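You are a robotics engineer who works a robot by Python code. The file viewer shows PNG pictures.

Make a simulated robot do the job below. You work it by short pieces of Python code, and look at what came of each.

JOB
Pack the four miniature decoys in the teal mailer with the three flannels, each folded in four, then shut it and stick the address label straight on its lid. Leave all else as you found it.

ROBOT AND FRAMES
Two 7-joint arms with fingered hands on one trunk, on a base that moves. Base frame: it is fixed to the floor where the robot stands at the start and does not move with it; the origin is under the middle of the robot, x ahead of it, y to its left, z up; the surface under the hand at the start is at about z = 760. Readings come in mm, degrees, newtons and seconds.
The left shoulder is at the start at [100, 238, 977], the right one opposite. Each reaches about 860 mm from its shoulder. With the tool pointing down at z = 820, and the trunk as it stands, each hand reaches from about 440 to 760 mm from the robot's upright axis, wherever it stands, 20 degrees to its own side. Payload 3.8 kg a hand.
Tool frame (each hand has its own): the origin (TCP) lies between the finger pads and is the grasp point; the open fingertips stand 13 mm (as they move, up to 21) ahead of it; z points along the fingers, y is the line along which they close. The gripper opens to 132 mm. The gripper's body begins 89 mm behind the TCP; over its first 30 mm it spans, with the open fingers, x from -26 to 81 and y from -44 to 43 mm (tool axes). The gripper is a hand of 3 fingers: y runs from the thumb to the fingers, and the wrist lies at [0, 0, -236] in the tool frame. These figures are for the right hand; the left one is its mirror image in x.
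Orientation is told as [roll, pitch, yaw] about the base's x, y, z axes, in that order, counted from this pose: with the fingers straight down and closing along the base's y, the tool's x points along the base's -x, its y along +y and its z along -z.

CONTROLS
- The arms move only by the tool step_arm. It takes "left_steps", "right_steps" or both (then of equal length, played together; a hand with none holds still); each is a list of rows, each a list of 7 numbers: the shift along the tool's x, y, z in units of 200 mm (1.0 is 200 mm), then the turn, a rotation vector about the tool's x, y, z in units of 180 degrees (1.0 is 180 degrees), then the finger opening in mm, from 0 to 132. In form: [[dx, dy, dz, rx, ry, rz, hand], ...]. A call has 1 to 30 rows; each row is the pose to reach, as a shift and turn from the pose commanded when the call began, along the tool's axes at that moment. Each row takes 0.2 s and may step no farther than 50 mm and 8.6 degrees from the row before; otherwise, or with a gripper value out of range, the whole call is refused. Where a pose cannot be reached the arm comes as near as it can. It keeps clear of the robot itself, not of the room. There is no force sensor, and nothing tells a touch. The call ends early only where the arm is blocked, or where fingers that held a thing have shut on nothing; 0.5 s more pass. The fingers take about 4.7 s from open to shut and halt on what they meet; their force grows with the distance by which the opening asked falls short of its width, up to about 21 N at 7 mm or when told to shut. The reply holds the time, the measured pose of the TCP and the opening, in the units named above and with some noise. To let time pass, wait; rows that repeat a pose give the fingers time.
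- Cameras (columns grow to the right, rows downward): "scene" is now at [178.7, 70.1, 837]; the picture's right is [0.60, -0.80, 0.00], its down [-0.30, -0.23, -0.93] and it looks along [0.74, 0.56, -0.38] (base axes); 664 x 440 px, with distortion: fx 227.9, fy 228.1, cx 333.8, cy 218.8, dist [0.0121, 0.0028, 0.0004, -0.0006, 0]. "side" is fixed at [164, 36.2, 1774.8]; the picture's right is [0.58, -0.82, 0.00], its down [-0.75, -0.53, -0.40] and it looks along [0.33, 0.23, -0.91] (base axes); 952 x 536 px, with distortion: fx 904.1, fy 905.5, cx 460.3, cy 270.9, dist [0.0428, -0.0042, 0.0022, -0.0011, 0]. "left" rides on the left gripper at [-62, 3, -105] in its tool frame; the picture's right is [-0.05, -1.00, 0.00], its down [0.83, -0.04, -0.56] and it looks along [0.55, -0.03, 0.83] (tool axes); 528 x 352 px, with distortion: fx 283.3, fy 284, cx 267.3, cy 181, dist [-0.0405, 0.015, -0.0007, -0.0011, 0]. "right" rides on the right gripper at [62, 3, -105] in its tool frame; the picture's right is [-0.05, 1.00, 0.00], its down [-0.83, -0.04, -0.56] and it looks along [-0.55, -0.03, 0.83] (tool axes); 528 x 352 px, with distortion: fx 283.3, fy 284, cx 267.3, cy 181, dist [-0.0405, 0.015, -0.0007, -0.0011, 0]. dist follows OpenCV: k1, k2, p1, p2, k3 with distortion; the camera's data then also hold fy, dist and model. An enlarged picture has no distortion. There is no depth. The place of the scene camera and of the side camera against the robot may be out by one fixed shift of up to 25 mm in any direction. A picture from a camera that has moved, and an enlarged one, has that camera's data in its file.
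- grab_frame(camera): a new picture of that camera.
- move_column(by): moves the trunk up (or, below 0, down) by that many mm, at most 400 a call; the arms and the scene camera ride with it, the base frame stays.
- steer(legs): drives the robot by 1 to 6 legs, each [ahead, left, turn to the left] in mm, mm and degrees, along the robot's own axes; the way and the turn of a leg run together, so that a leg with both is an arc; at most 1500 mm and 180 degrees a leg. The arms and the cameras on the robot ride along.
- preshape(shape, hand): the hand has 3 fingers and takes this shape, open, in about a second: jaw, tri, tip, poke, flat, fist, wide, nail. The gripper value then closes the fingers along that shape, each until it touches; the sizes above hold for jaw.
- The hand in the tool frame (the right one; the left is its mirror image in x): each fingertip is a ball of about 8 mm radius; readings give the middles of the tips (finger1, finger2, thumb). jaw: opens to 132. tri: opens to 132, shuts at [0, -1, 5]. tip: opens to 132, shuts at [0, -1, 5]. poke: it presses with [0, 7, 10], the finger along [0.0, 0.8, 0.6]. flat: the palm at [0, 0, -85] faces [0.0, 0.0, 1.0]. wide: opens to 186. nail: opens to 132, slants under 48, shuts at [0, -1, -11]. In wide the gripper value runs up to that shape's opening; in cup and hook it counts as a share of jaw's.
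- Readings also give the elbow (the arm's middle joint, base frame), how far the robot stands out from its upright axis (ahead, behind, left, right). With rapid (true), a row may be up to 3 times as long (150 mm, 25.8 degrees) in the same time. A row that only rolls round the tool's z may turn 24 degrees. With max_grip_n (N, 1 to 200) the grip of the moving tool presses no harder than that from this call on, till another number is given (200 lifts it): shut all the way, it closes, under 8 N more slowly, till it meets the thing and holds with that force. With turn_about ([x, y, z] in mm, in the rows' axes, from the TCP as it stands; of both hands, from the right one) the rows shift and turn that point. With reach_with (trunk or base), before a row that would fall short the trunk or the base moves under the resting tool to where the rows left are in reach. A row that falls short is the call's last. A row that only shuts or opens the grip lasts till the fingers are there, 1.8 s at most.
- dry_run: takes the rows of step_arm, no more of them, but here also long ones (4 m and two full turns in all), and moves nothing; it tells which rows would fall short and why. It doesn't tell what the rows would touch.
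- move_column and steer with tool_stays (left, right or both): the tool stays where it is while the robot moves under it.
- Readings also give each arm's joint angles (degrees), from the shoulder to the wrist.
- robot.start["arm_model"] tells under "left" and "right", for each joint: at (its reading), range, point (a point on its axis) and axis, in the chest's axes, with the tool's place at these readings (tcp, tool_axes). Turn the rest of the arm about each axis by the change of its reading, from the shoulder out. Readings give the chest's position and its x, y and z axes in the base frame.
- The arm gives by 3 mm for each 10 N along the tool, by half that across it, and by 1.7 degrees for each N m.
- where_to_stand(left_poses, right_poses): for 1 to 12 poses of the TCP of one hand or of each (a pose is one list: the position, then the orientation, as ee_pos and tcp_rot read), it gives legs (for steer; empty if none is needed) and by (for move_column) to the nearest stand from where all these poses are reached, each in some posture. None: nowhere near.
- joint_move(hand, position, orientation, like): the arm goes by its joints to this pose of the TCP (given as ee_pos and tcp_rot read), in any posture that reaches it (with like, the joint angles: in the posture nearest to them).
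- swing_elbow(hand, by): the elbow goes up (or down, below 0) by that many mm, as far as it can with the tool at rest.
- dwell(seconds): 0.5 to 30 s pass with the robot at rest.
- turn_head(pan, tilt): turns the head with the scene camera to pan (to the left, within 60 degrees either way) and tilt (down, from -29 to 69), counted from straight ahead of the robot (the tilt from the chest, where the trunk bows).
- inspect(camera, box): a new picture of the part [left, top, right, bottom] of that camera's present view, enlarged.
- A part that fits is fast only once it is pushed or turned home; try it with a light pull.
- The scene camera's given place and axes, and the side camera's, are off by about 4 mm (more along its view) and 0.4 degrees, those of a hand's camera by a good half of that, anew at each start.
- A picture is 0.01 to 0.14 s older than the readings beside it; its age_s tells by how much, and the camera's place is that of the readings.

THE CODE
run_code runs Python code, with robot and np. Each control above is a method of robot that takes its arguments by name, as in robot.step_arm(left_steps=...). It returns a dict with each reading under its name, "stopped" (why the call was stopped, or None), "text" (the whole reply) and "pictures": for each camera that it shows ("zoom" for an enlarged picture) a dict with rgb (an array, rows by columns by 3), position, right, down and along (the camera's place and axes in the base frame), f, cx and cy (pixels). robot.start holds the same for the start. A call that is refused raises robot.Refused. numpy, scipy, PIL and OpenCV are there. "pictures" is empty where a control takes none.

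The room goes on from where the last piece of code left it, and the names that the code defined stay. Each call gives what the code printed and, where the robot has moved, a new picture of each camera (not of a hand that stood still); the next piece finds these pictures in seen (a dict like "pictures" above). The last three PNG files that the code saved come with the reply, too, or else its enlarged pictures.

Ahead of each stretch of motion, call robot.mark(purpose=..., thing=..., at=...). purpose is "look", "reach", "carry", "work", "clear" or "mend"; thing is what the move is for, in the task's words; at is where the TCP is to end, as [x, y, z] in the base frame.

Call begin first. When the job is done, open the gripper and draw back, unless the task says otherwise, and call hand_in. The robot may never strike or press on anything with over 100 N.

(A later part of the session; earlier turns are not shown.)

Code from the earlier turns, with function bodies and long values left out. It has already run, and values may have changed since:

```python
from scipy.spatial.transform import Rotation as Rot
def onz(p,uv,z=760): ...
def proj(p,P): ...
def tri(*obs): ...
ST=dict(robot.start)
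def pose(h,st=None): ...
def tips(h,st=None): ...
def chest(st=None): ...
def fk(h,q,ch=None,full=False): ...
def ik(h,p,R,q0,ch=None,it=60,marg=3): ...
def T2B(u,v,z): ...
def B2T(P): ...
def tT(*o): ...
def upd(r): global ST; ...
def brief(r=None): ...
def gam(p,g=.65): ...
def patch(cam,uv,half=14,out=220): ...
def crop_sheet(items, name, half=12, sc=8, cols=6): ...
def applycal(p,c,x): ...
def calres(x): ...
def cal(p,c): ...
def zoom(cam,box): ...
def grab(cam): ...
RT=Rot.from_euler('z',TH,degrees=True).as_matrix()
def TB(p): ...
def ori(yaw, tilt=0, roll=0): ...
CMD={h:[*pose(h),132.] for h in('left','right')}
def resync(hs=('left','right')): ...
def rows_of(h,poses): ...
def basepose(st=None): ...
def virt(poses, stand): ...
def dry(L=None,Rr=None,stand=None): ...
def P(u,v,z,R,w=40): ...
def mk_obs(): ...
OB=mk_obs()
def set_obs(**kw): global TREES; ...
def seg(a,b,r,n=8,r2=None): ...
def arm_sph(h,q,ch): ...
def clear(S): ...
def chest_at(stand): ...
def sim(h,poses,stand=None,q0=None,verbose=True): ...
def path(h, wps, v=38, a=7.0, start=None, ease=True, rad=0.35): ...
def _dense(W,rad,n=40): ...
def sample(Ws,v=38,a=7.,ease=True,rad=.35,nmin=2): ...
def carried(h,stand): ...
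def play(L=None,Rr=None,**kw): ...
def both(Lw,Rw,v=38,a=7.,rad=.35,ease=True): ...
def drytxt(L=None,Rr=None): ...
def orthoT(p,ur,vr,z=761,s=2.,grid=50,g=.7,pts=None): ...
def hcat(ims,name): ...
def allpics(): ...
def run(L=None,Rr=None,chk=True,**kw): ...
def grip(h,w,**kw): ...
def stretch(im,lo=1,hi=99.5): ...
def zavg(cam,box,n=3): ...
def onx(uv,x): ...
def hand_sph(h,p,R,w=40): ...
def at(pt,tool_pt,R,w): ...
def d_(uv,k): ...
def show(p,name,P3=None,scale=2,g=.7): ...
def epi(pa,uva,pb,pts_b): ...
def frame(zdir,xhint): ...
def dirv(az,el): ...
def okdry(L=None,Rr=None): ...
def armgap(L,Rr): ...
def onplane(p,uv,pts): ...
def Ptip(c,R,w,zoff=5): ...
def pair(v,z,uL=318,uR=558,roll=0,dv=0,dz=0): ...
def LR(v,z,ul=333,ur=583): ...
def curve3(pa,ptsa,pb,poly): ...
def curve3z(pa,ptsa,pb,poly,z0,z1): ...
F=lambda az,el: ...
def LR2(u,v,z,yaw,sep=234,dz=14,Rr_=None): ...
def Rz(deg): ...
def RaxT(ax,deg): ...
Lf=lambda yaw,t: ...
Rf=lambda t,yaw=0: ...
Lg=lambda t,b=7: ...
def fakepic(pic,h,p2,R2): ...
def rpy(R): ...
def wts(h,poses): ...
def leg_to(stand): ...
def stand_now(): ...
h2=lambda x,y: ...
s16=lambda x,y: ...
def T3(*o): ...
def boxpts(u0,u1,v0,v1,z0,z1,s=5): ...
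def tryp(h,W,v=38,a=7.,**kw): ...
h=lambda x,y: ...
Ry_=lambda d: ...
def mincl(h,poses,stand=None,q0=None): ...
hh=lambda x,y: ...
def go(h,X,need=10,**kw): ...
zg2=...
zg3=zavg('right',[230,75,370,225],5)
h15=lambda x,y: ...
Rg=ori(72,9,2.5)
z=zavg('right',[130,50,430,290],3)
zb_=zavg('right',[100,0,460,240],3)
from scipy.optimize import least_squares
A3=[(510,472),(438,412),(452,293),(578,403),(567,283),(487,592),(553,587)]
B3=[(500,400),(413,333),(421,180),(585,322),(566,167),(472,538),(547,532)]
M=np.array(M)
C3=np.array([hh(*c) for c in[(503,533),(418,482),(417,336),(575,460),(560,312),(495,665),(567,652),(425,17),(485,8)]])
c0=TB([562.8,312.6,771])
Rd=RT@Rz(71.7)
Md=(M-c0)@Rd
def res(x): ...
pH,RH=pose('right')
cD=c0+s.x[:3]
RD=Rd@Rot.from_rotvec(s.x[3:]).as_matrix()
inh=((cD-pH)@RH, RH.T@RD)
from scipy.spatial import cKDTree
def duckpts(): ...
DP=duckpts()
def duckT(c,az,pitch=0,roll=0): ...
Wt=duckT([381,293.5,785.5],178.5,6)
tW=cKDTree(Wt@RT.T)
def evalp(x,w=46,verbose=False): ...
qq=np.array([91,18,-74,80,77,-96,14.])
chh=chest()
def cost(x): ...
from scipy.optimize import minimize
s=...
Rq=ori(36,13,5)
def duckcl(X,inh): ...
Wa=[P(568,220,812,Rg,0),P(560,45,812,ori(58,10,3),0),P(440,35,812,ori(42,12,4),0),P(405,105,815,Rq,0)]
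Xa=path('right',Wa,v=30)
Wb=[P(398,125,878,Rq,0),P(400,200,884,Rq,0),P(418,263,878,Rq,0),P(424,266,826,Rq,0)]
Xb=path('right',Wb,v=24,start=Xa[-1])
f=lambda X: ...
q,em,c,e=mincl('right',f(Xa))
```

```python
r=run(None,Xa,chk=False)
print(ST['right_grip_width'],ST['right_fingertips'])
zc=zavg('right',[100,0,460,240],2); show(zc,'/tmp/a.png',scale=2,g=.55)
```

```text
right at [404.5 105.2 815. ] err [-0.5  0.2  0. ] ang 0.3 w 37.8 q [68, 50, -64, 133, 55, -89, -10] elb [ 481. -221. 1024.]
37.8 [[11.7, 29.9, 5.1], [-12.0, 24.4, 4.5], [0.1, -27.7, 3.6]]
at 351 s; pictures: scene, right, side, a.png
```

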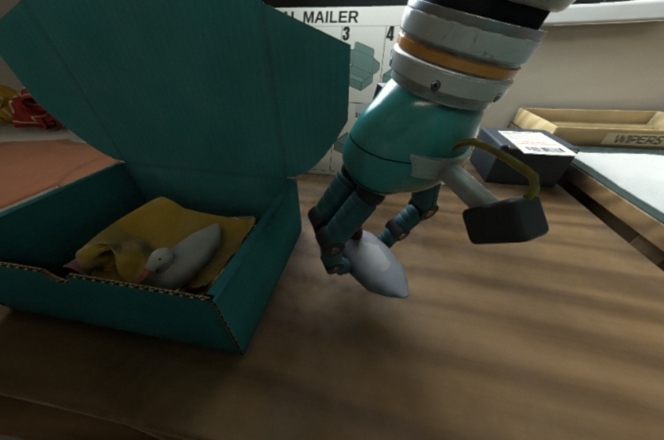

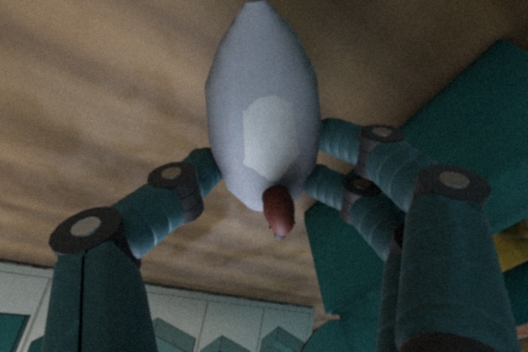

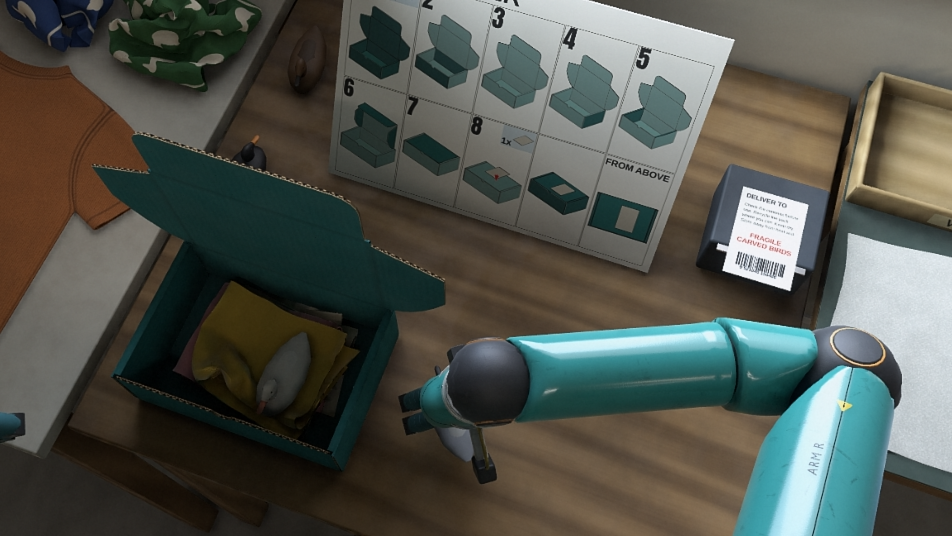

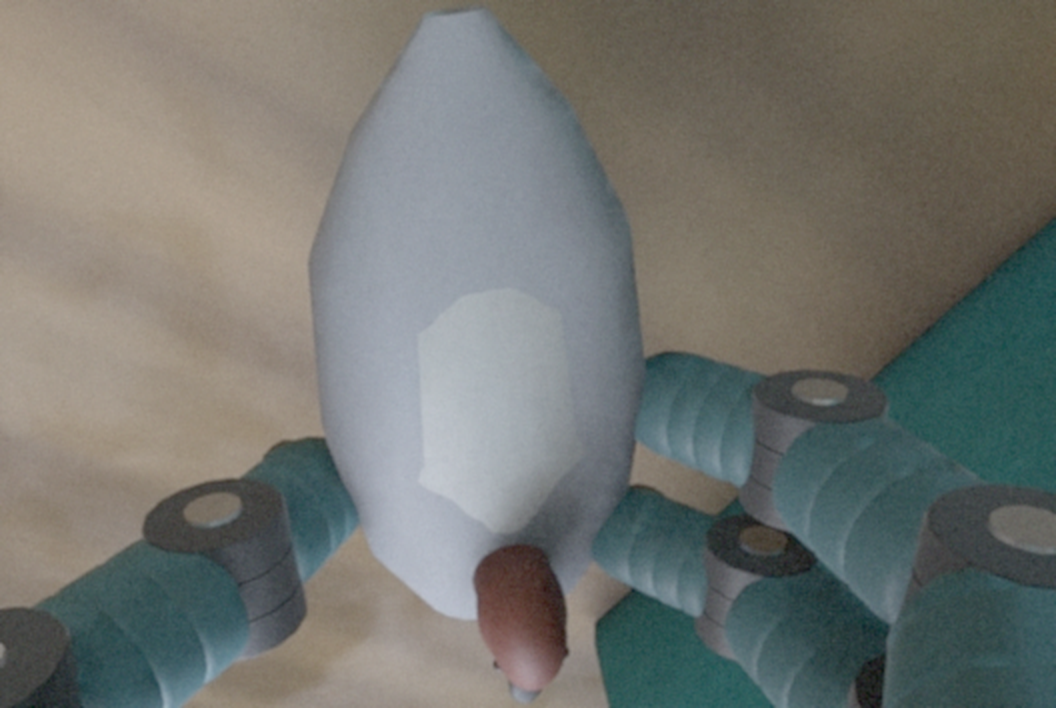

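```python
r=run(None,Xb)
print(ST['right_grip_width'],ST['right_fingertips'])
zc=zavg('scene',[40,130,330,330],3); show(zc,'/tmp/a.png',scale=1.6,g=.55)
show(grab('right'),'/tmp/b.png',scale=2,g=.55)
```

```text
right ikerr 0.1 head 158 qend [ 82.  26. -66. 101.  58. -88. -15.] {'hbox': (17, 11), 'hlid': (19, 11), 'alid': (37, 11)}
right at [423.7 266.4 826.4] err [-0.3  0.4  0.4] ang 0.2 w 37.8 q [83, 26, -66, 102, 58, -88, -15] elb [ 478.  -68. 1036.]
37.8 [[11.7, 29.9, 5.1], [-12.0, 24.4, 4.5], [0.1, -27.7, 3.6]]
at 353 s; pictures: scene, right, side, a.png, b.png
```

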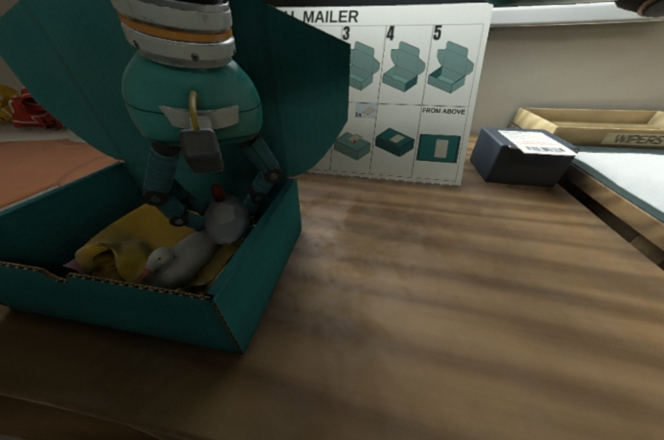

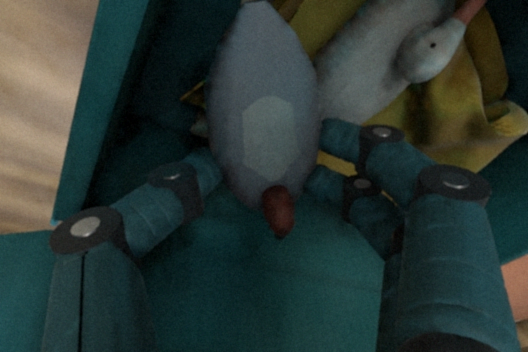

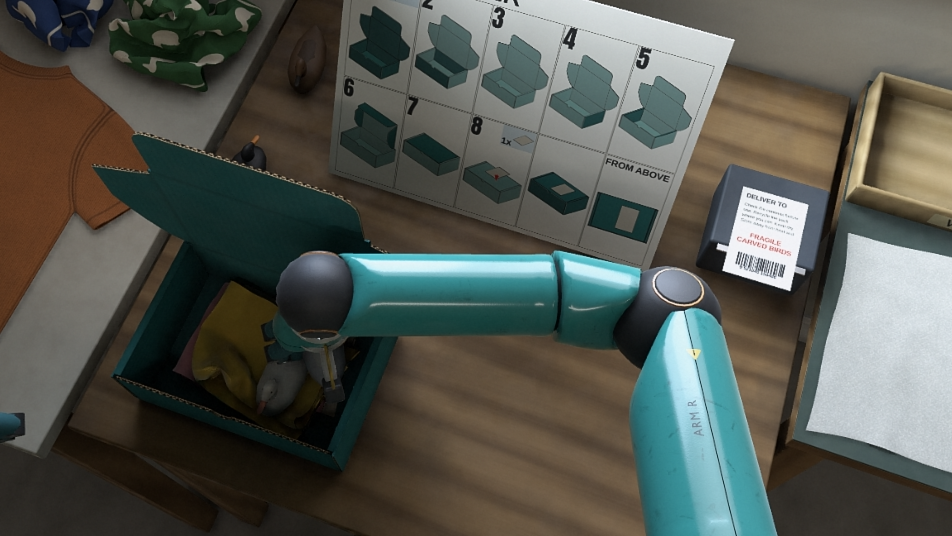

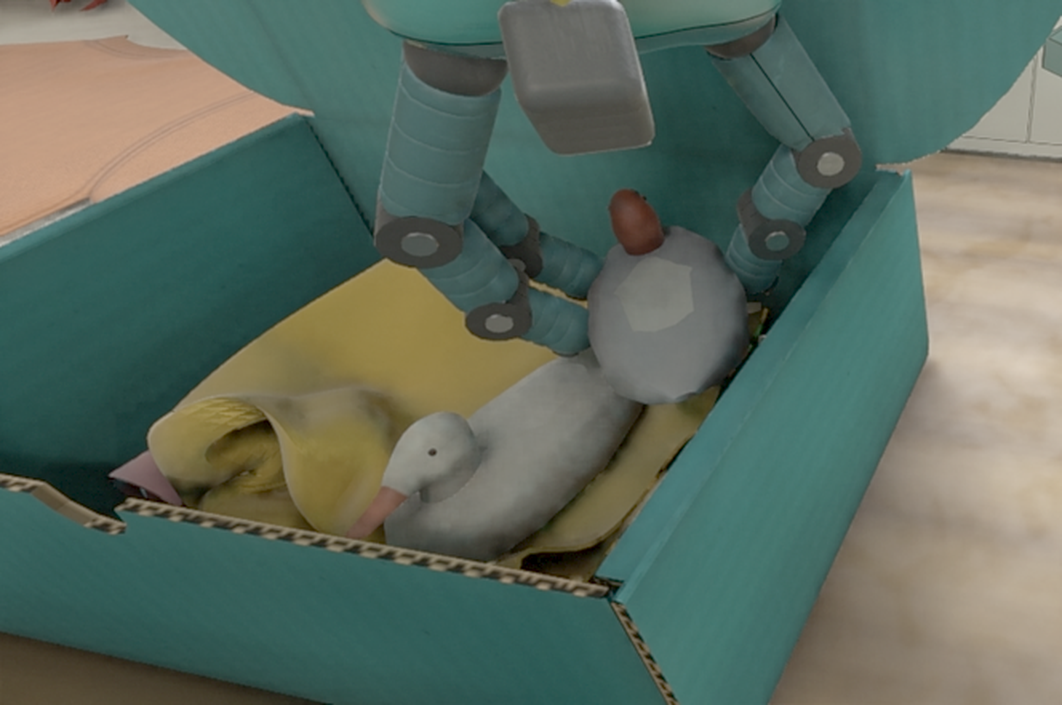

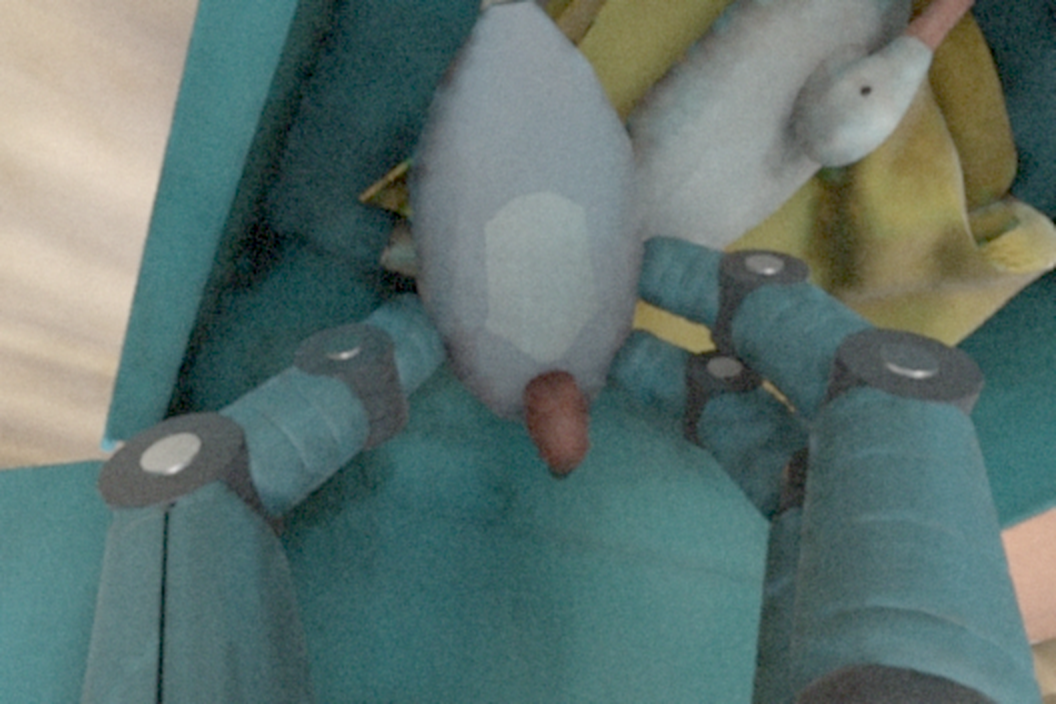

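```python
X=path('right',[P(424,267,811,Rq,0)],v=6)
play(None,X)
robot.mark(purpose='clear',thing='grey miniature decoy',at=TB([405,265,890]).tolist())
grip('right',50)
zc=zavg('scene',[40,130,330,330],3); show(zc,'/tmp/a.png',scale=1.6,g=.55)
show(grab('right'),'/tmp/b.png',scale=2,g=.55)
```

```text
right at [424.6 266.9 811.2] err [ 0.6 -0.1  0.2] ang 0.2 w 37.4 q [82, 26, -68, 100, 57, -86, -15] elb [ 475.  -69. 1028.]
right grip 50.6 [[12.4, 32.7, 4.8], [-11.6, 32.8, 5.3], [-0.3, -35.1, 3.9]] err [ 0.7 -0.   0.2] t 355.4 None
at 355 s; pictures: scene, right, side, a.png, b.png
```

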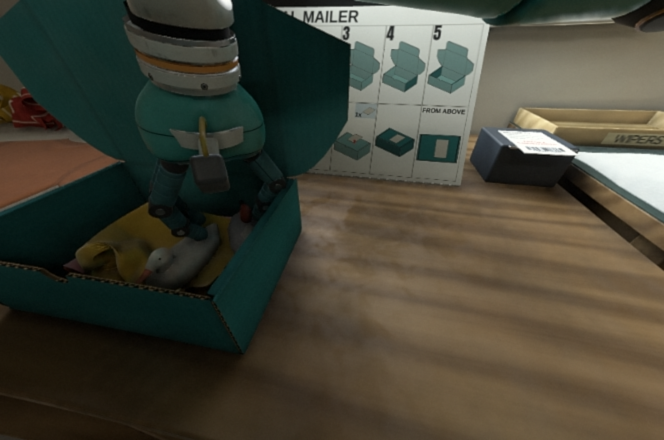

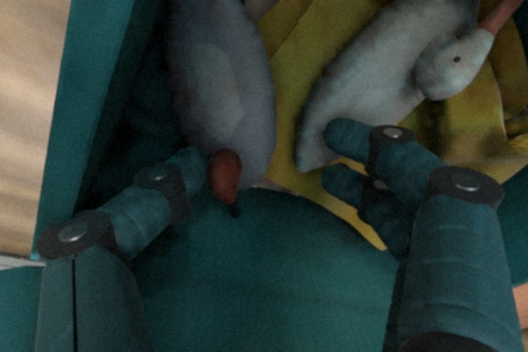

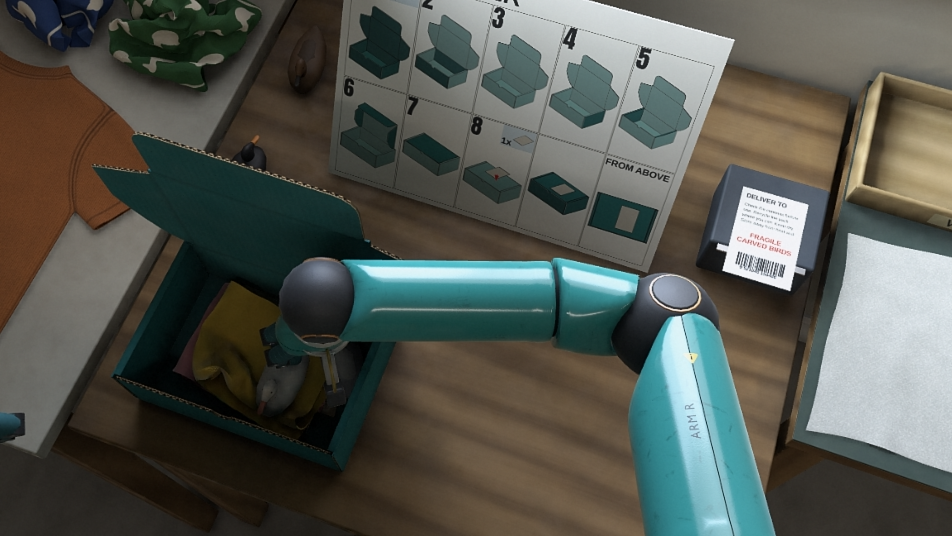

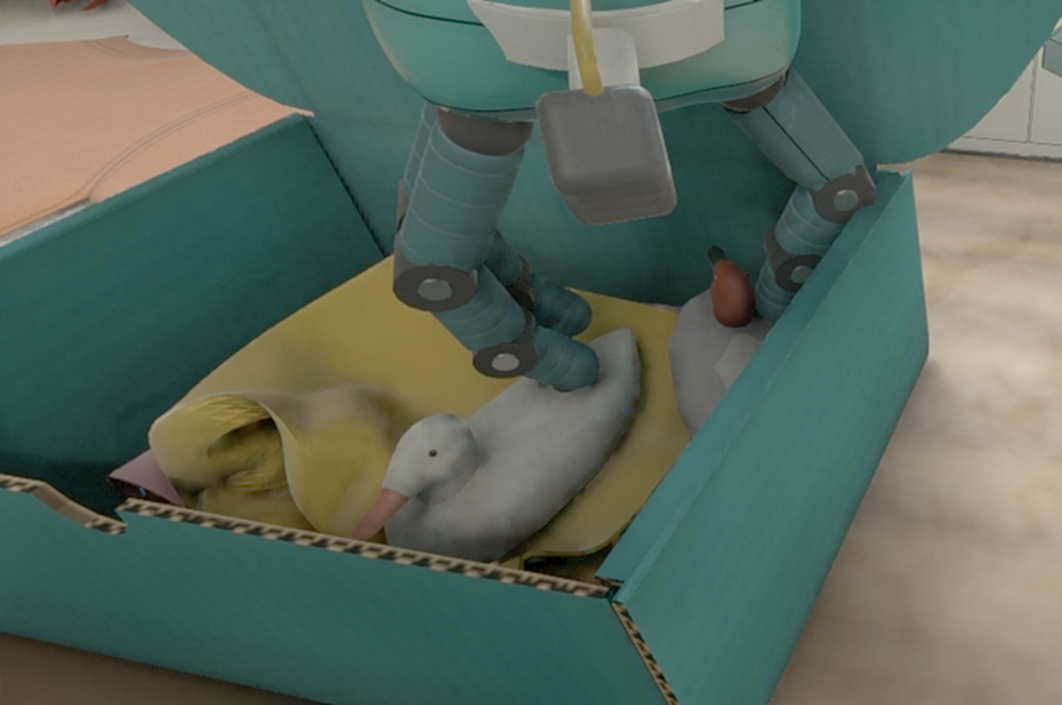

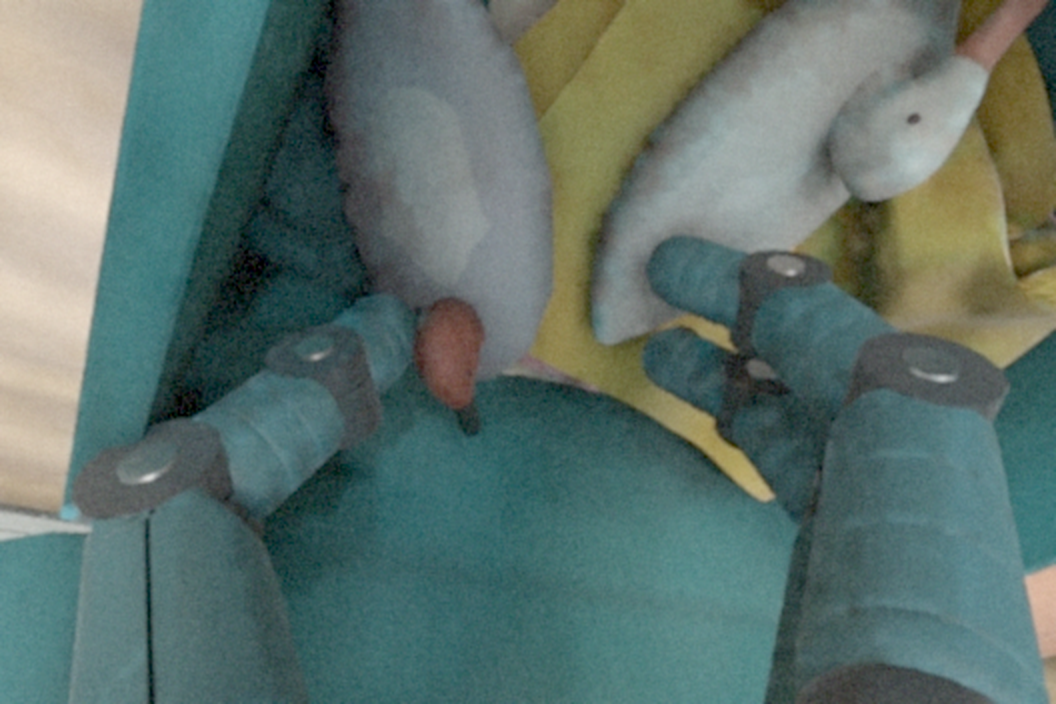

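```python
print({k:v for k,v in ST.items() if 'stand' in k or 'out' in k or 'robot' in k})
sd=grab('side')
# bench edge from the hand camera's earlier views (top edge / table edge)
for a in((150,660),(600,560),(1000,455)): print('top edge z790',B2T(onz(zg2,hh(*a),790)).round(0))
for a in((160,605),(400,535),(990,382)): print('table edge z760',B2T(onz(zg2,hh(*a),760)).round(0))
z1=zavg('side',[0,0,400,225],3); show(z1,'/tmp/a.png',scale=1.2,g=.6)
orthoT(sd,(150,900),(380,760),z=790,s=1.2).save('/tmp/b.png')
```

```text
{'robot x, y, heading': [30.4, 42.7, 38.4], 'stands out': [460.0, 280.0, 620.0, 330.0], "left joints allow a turn about the tool's z of": [120.0, -210.0], "right joints allow a turn about the tool's z of": [240.0, -170.0]}
top edge z790 [789. 493. 790.]
top edge z790 [629. 497. 790.]
top edge z790 [509. 491. 790.]
table edge z760 [804. 513. 760.]
table edge z760 [702. 506. 760.]
table edge z760 [501. 504. 760.]
at 355 s; pictures: a.png, b.png
```

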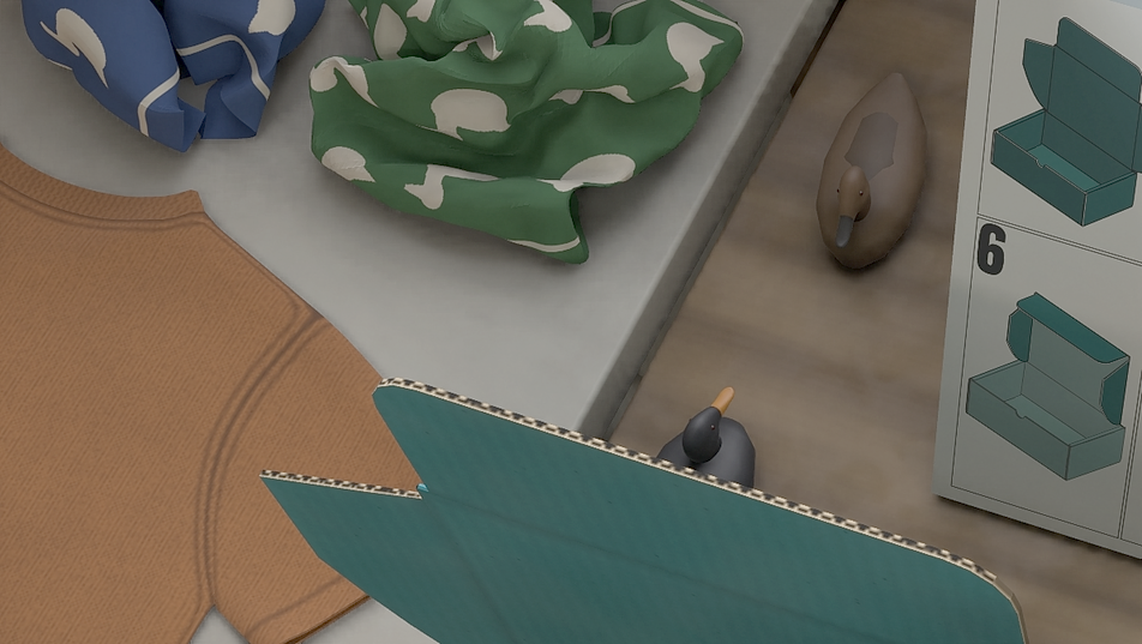

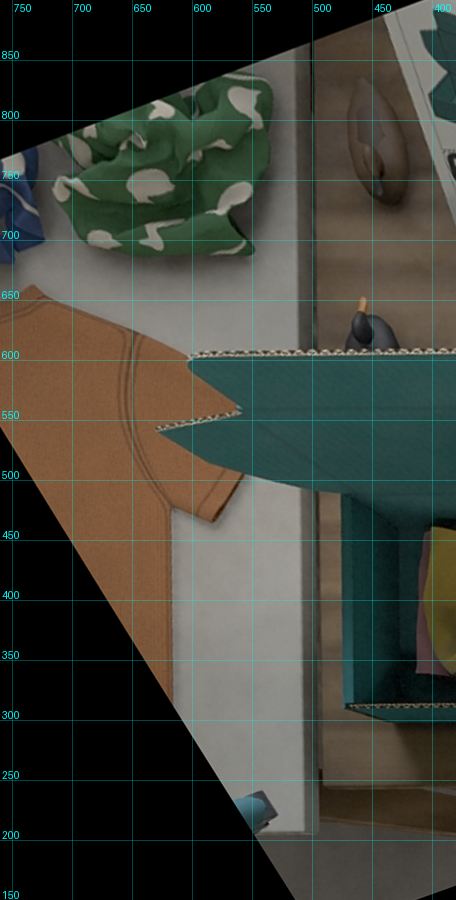

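```python
print(robot.start.get('stands out'))
z2=zavg('side',[0,380,330,536],3); show(z2,'/tmp/a.png',scale=1.2,g=.45)
for a in((195,530),(215,505),(250,524),(268,505),(55,440),(75,428)): print(a,B2T(onz(sd,a,0)).round(0),B2T(onz(sd,a,730)).round(0))
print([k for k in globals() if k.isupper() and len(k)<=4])
```

```text
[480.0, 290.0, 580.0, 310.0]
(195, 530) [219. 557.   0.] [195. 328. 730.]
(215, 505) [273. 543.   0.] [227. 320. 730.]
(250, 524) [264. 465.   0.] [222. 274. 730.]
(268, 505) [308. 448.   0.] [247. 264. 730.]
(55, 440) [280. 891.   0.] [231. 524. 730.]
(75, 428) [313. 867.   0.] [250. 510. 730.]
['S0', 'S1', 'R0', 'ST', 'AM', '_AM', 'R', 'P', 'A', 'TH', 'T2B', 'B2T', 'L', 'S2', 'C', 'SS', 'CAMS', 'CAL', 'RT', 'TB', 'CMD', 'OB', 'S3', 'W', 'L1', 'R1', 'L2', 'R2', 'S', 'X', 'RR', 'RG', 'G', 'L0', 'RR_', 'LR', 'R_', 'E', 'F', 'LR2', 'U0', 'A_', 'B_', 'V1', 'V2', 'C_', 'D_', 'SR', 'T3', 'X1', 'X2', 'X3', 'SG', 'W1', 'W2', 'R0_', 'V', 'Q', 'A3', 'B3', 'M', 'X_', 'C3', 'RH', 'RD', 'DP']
at 355 s; pictures: a.png
```

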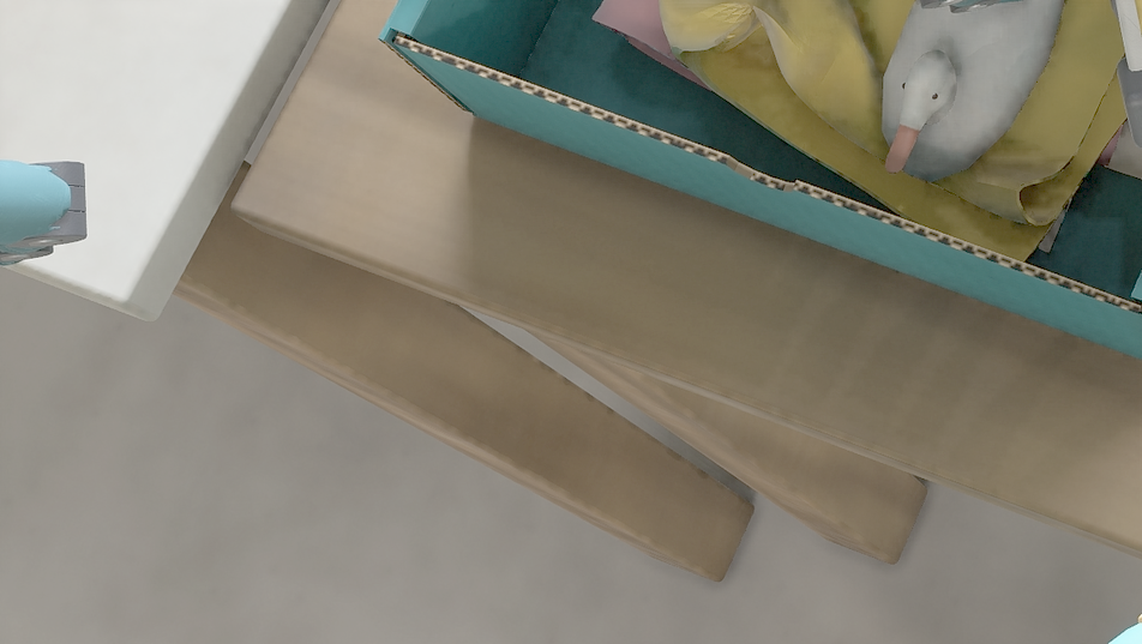

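```python
pl=grab('left'); show(pl,'/tmp/a.png',scale=2,g=.6)
orthoT(pl,(-500,500),(-400,800),z=250,s=.7,grid=100).save('/tmp/b.png')
```

```text
at 355 s; pictures: a.png, b.png
```

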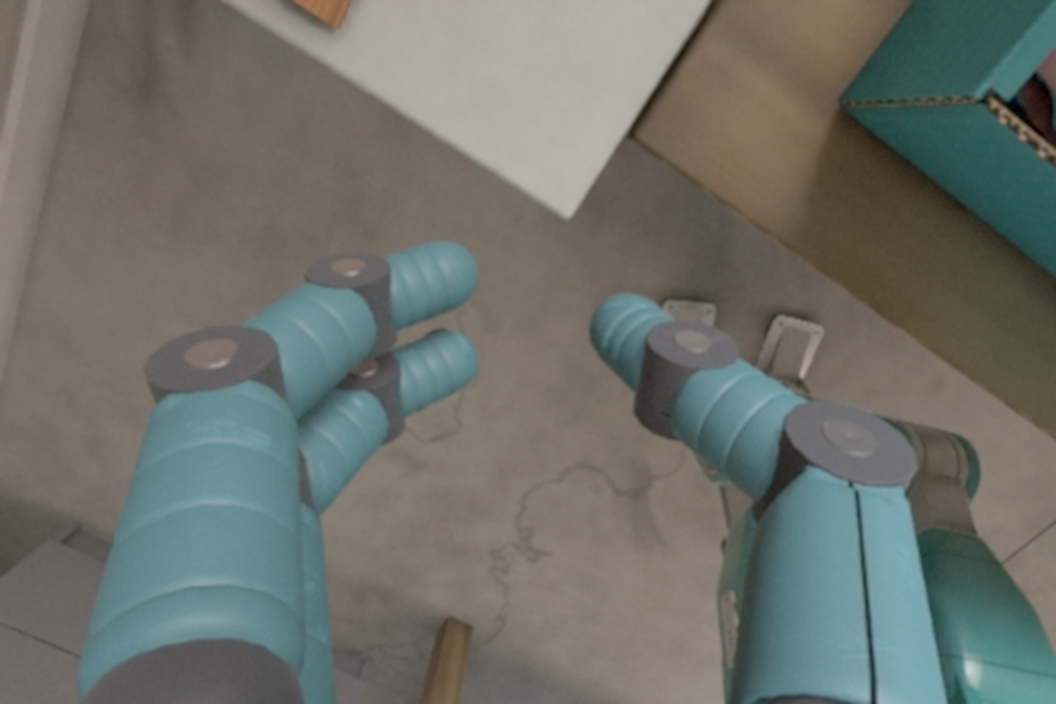

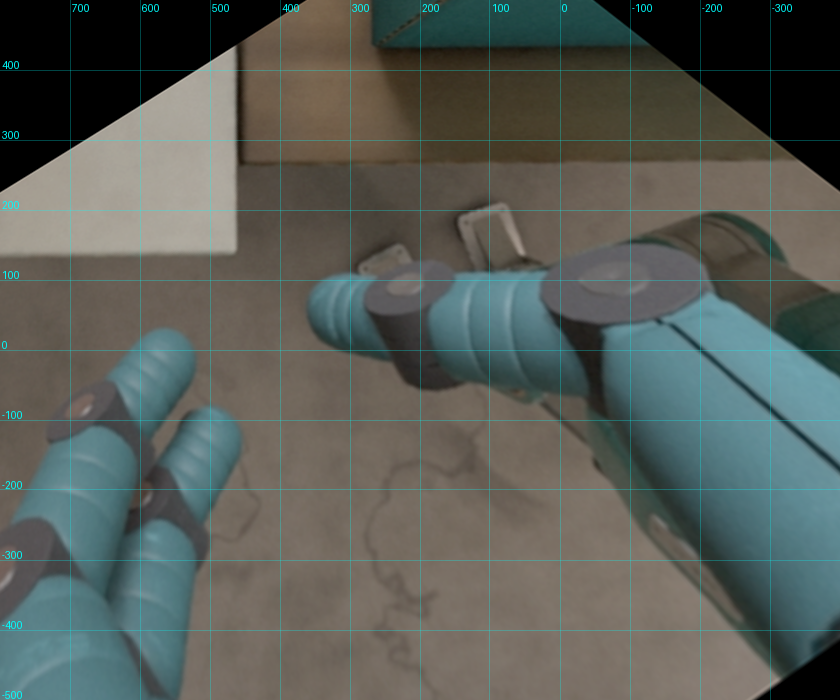

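```python
print('foot of thing behind',B2T(onz(pl,hh(455,625),0)).round(0), 'toes',B2T(onz(pl,hh(797,318),20)).round(0),B2T(onz(pl,hh(690,302),20)).round(0))
# obstacles: add the bench and the green cloth
def addob(name,pts):
    OB[name]=np.array(pts,float); TREES[name]=cKDTree(OB[name]@RT.T)
g=np.mgrid[205:1000:8,521:800:8].reshape(2,-1).T; addob('bench',np.c_[g,np.full(len(g),778)])
g=np.mgrid[680:830:8,535:700:8].reshape(2,-1).T; addob('green',np.c_[g,np.full(len(g),825)])
qL=np.array(ST['left_joint angles'])
def trial(st,W,q0,start,h='left'):
    X=path(h,W,start=start); q,em,c,e=mincl(h,X,st,q0); print('  ',len(X),'err %.1f'%em,q.round(0),c,e); return q,X[-1]
for st in [(40,270,-5),(40,290,-10),(40,300,0),(20,300,-5)]:
    print(st); s0=carried('left',st); print(B2T(s0[0]).round(0))
    Rb=ori(183)
    q,s1=trial(st,[P(520,600,900,ori(90),58),P(600,500,860,ori(170),58),P(603,452,820,Rb,58),P(603,452,774,Rb,58)],qL,s0)
    q,s2=trial(st,[P(603,470,830,Rb,42),P(570,590,860,Rb,42),P(400,590,885,Rb,42),P(385,450,890,Rb,42),P(412,345,880,Rb,42),P(412,345,805,Rb,42)],q,s1)
```

```text
foot of thing behind [-866.  128.    0.] toes [189.  -5.  20.] [106. 175.  20.]
(40, 270, -5)
[408. 620. 895.]
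   29 err 0.3 [ 100.   55. -105.   82.  -81.   59.  143.] {'hlid': (27, 16), 'hbench': (14, 28)} [ 417.  631. 1161.]
   19 err 12.5 [ 140.   28. -146.  118.  -59.   19.  171.] {'hbox': (31, 13), 'hlid': (12, 16), 'hbench': (25, 0), 'alid': (7, 18)} [ 398.  447. 1321.]
(40, 290, -10)
[437. 607. 895.]
   30 err 0.3 [  99.   60. -105.   88.  -83.   58.  149.] {'hlid': (27, 17), 'hbench': (14, 29)} [ 436.  645. 1166.]
   19 err 25.1 [ 139.   30. -146.  118.  -57.   21.  171.] {'hbox': (31, 13), 'hlid': (12, 16), 'hbench': (25, 0), 'alid': (-3, 18)} [ 417.  452. 1320.]
(40, 300, 0)
[376. 681. 895.]
   28 err 0.3 [ 101.   43. -103.   74.  -79.   61.  142.] {'hlid': (28, 15), 'hbench': (14, 27)} [ 409.  633. 1149.]
   19 err 0.6 [ 143.   16. -143.  114.  -53.   17.  171.] {'hbox': (31, 13), 'hlid': (12, 16), 'hbench': (25, 0), 'alid': (24, 18)} [ 367.  442. 1321.]
(20, 300, -5)
[388. 650. 895.]
   29 err 0.3 [ 100.   49. -104.   75.  -78.   60.  142.] {'hlid': (27, 16), 'hbench': (14, 28)} [ 409.  629. 1153.]
   19 err 3.1 [ 141.   22. -146.  114.  -54.   18.  171.] {'hbox': (31, 13), 'hlid': (12, 16), 'hbench': (25, 0), 'alid': (22, 18)} [ 370.  445. 1320.]
at 355 s; pictures: none, as the robot has not moved
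```

```python
ST1=(41,290,-25); ST2=(-10,280,0)
XR=path('right',[P(422,267,880,Rq,50),P(395,200,900,ori(30,13,3),50),P(385,80,905,ori(25,12,0),50)],v=30)
XL=path('left',[P(213,680,900,ori(45),58)],v=22)
print(len(XR),len(XL)); print(mincl('right',XR)); print(mincl('left',XL))
print([B2T(x[0]).round(0).tolist() for x in XR[:5]])
sv=CMD['left']; 
rel=lambda p,s0,s1:(Rz(s1[2]-s0[2])@(np.array(p)-[s0[0],s0[1],0])+[s1[0],s1[1],0])
e1=rel([213,680,900],stand_now(),ST1); print(e1)
q1=mincl('left',XL)[0]
s0=P(*e1,ori(45-48.4),58); Rb=ori(14,5)
q,s1=trial(ST1,[P(770,470,870,Rb,58),P(780,452,820,Rb,58),P(780,452,774,Rb,58)],q1,s0)
q,s2=trial(ST1,[P(775,460,840,Rb,42),P(640,590,880,Rb,42),P(560,605,885,Rb,42)],q,s1)
q,s3=trial(ST2,[P(400,605,885,Rb,42),P(365,470,888,Rb,42),P(362,385,880,ori(0,5,5),42),P(362,385,808,ori(0,5,5),42)],q,s2)
Rk=ori(3,9)
q,s4=trial(ST2,[P(362,385,880,ori(0,5,5),52),P(375,590,890,Rk,58),P(560,595,880,Rk,58),P(603,470,840,Rk,58),P(603,452,774,Rk,58)],q,s3)
q,s5=trial(ST2,[P(603,460,830,Rk,42),P(570,590,870,Rk,42),P(385,590,885,Rk,42),P(375,450,890,ori(0,16),42),P(408,345,880,ori(0,16),42),P(410,345,808,ori(0,16),42)],q,s4)
```

```text
10 9
(array([  79.0262273 ,   47.40579974,  -56.31750458,  140.36067426,
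         71.2768738 , -106.71313483,   11.13042622]), np.float64(0.10504156899296616), {'hbox': (10, 0), 'hlid': (13, 0), 'alid': (37, 0)}, array([ 501., -183., 1067.]))
(array([ 102.93012329,  103.84935508, -104.06851855,   96.46283333,
        -75.2185686 ,   69.02502402,  -59.05071108]), np.float64(0.160139853669438), {}, array([ -52.,  584., 1236.]))
[[424.0, 267.0, 827.0], [423.0, 267.0, 857.0], [417.0, 255.0, 882.0], [407.0, 229.0, 891.0], [398.0, 202.0, 898.0]]
[639.11990962 590.22473868 900.        ]
   9 err 0.2 [  91.   62. -103.   52.  -70.   59.  -45.] {'hbench': (14, 8), 'hgreen': (18, 8)} [ 511.  554. 1136.]
   10 err 0.3 [ 103.  118. -108.  119.  -88.   63.  -31.] {'hbench': (28, 0), 'hgreen': (17, 3)} [ 322.  765. 1241.]
   13 err 0.3 [ 108.   47. -104.  123. -104.   67.   11.] {'hbox': (-1, 12), 'hlid': (35, 2)} [ 353.  625. 1188.]
   18 err 0.2 [ 101.   43. -104.   70.  -85.   55.  -38.] {'hbox': (0, 0), 'hlid': (20, 9), 'hbench': (14, 17), 'alid': (25, 17)} [ 358.  615. 1146.]
   19 err 0.2 [ 107.   44. -104.  120. -117.   66.   18.] {'hbox': (27, 14), 'hlid': (13, 18), 'hbench': (27, 0), 'alid': (37, 0)} [ 360.  606. 1180.]
at 355 s; pictures: none, as the robot has not moved
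```

```python
XR=path('right',[P(422,267,880,Rq,50),P(395,200,900,ori(30,10,3),50),P(400,80,905,ori(25,0,0),50)],v=30)
print(mincl('right',XR))
r=run(XL,XR)
zwb=zavg('side',[160,270,370,450],3); show(zwb,'/tmp/a.png',scale=1,g=.55)
if r and not r['stopped']:
    robot.mark(purpose='reach',thing='brown miniature decoy',at=TB([782,452,774]).tolist())
    r=upd(robot.steer(legs=[leg_to(ST1)],tool_stays='right')); print(r['stopped']); resync(); brief(); print(stand_now())
```

```text
(array([  78.14209352,   48.65986217,  -52.34719872,  129.25044598,
         82.67386415, -104.93234036,    1.17397939]), np.float64(0.13708476116301055), {'hbox': (10, 0), 'hlid': (13, 0), 'alid': (37, 0)}, array([ 501., -192., 1068.]))
left ikerr 0.2 head 375 qend [ 103.  104. -104.   96.  -75.   69.  -59.] {}
right ikerr 0.1 head 149 qend [  78.   49.  -52.  129.   83. -105.    1.] {'hbox': (10, 0), 'hlid': (13, 0), 'alid': (37, 0)}
left at [212.8 679.9 899.9] err [-0.2 -0.1 -0.1] ang 0.0 w 56.6 q [101, 104, -101, 97, -75, 70, -59] elb [ -53.  585. 1234.]
right at [399.9  79.7 905. ] err [-0.1 -0.3  0. ] ang 0.3 w 51.2 q [85, 53, -60, 130, 86, -97, 2] elb [ 509. -196. 1106.]
stopped in leg 1: the robot was blocked (the scanner: something stands in the base's way); the commanded pose is now the measured one
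left T [614.8 604.7 900.2] rot [0.0, 0.0, 14.5] w 56.6 tip q [100.8, 104.1, -101.4, 96.7, -75.4, 69.5, -58.9] elbT [ 361.  727. 1234.]
right T [399.9  78.8 905.3] rot [0.0, 0.2, 40.2] w 51.2 tip q [91.0, 42.3, -63.5, 110.6, 84.3, -96.8, -51.0] elbT [ 245. -175. 1110.]
t 367.6 base [-35.4, 276.8, -6.7] chest [-23.4, 273.1, 1144.3] [0.948, -0.1149, -0.2969] stopped stopped in leg 1: the robot was blocked (the scanner: something stands in the base's way); the commanded pose is now the measured one
(np.float64(37.4), np.float64(276.5), -21.7)
at 368 s; pictures: scene, right, left, side, a.png
```

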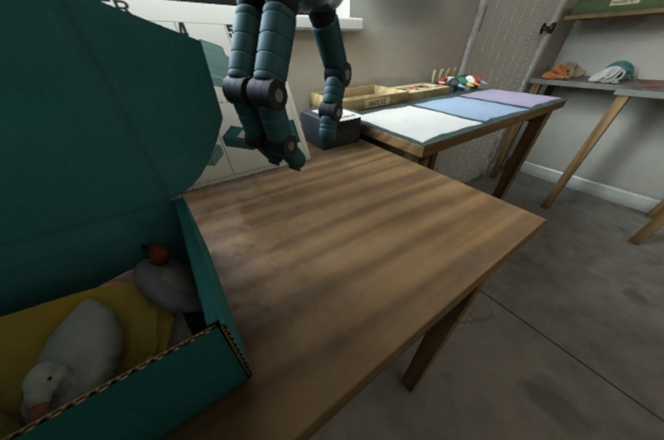

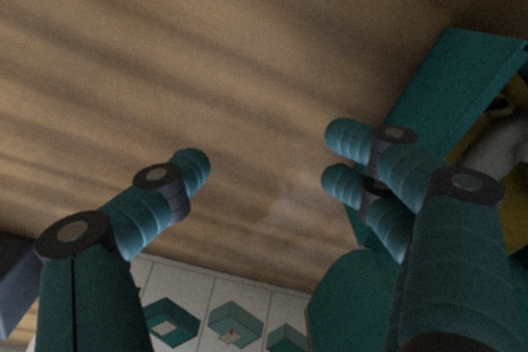

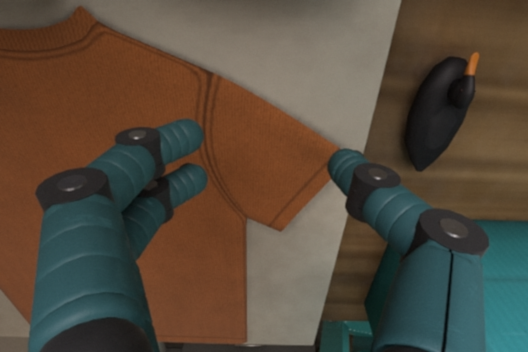

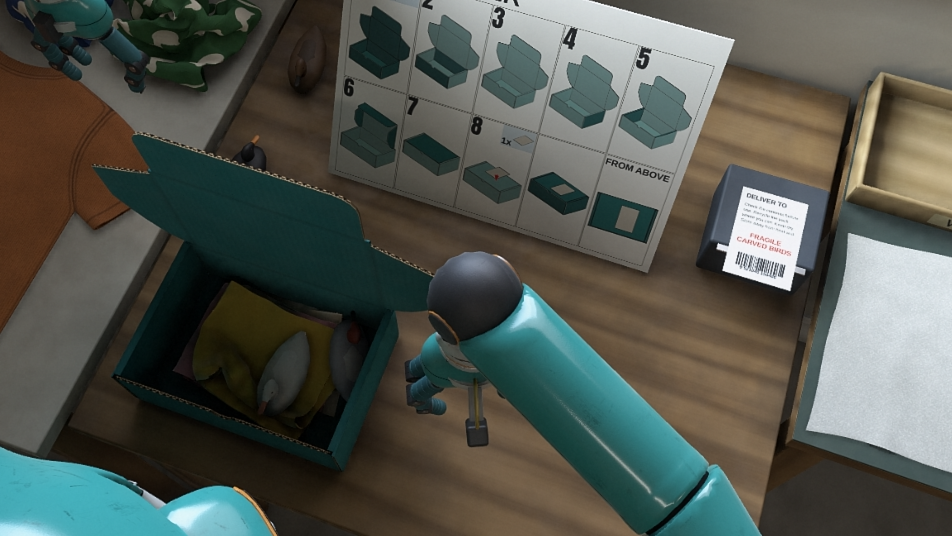

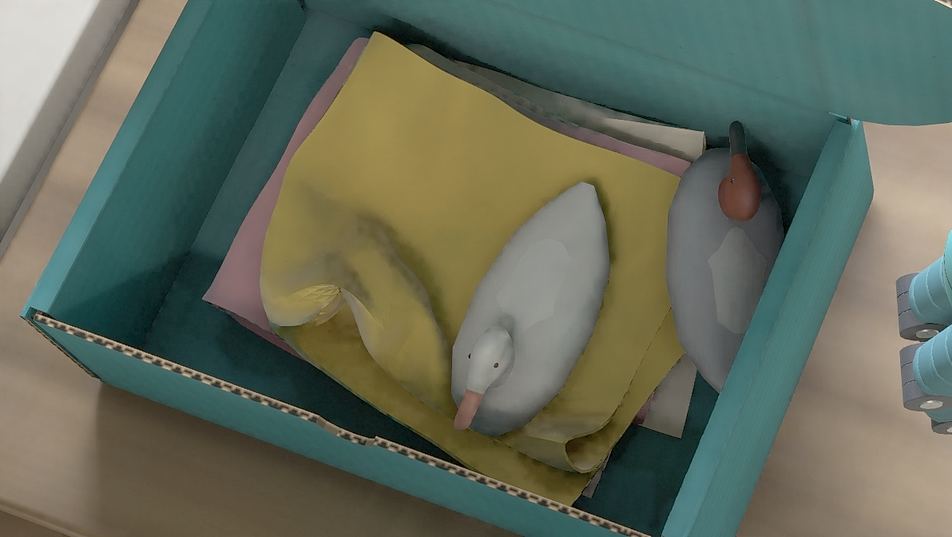

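```python
zs1=zavg('scene',[60,190,300,400],4); show(zs1,'/tmp/a.png',scale=1.6,g=.5)
zs2=zavg('side',[300,290,420,420],4); show(zs2,'/tmp/b.png',scale=1,g=.5)
print(B2T(zs1['position']))
zl=zavg('left',[370,30,520,190],4); show(zl,'/tmp/c.png',scale=2,g=.55)
```

```text
[211.72167913 180.85920214 977.37020024]
at 368 s; pictures: a.png, b.png, c.png
```

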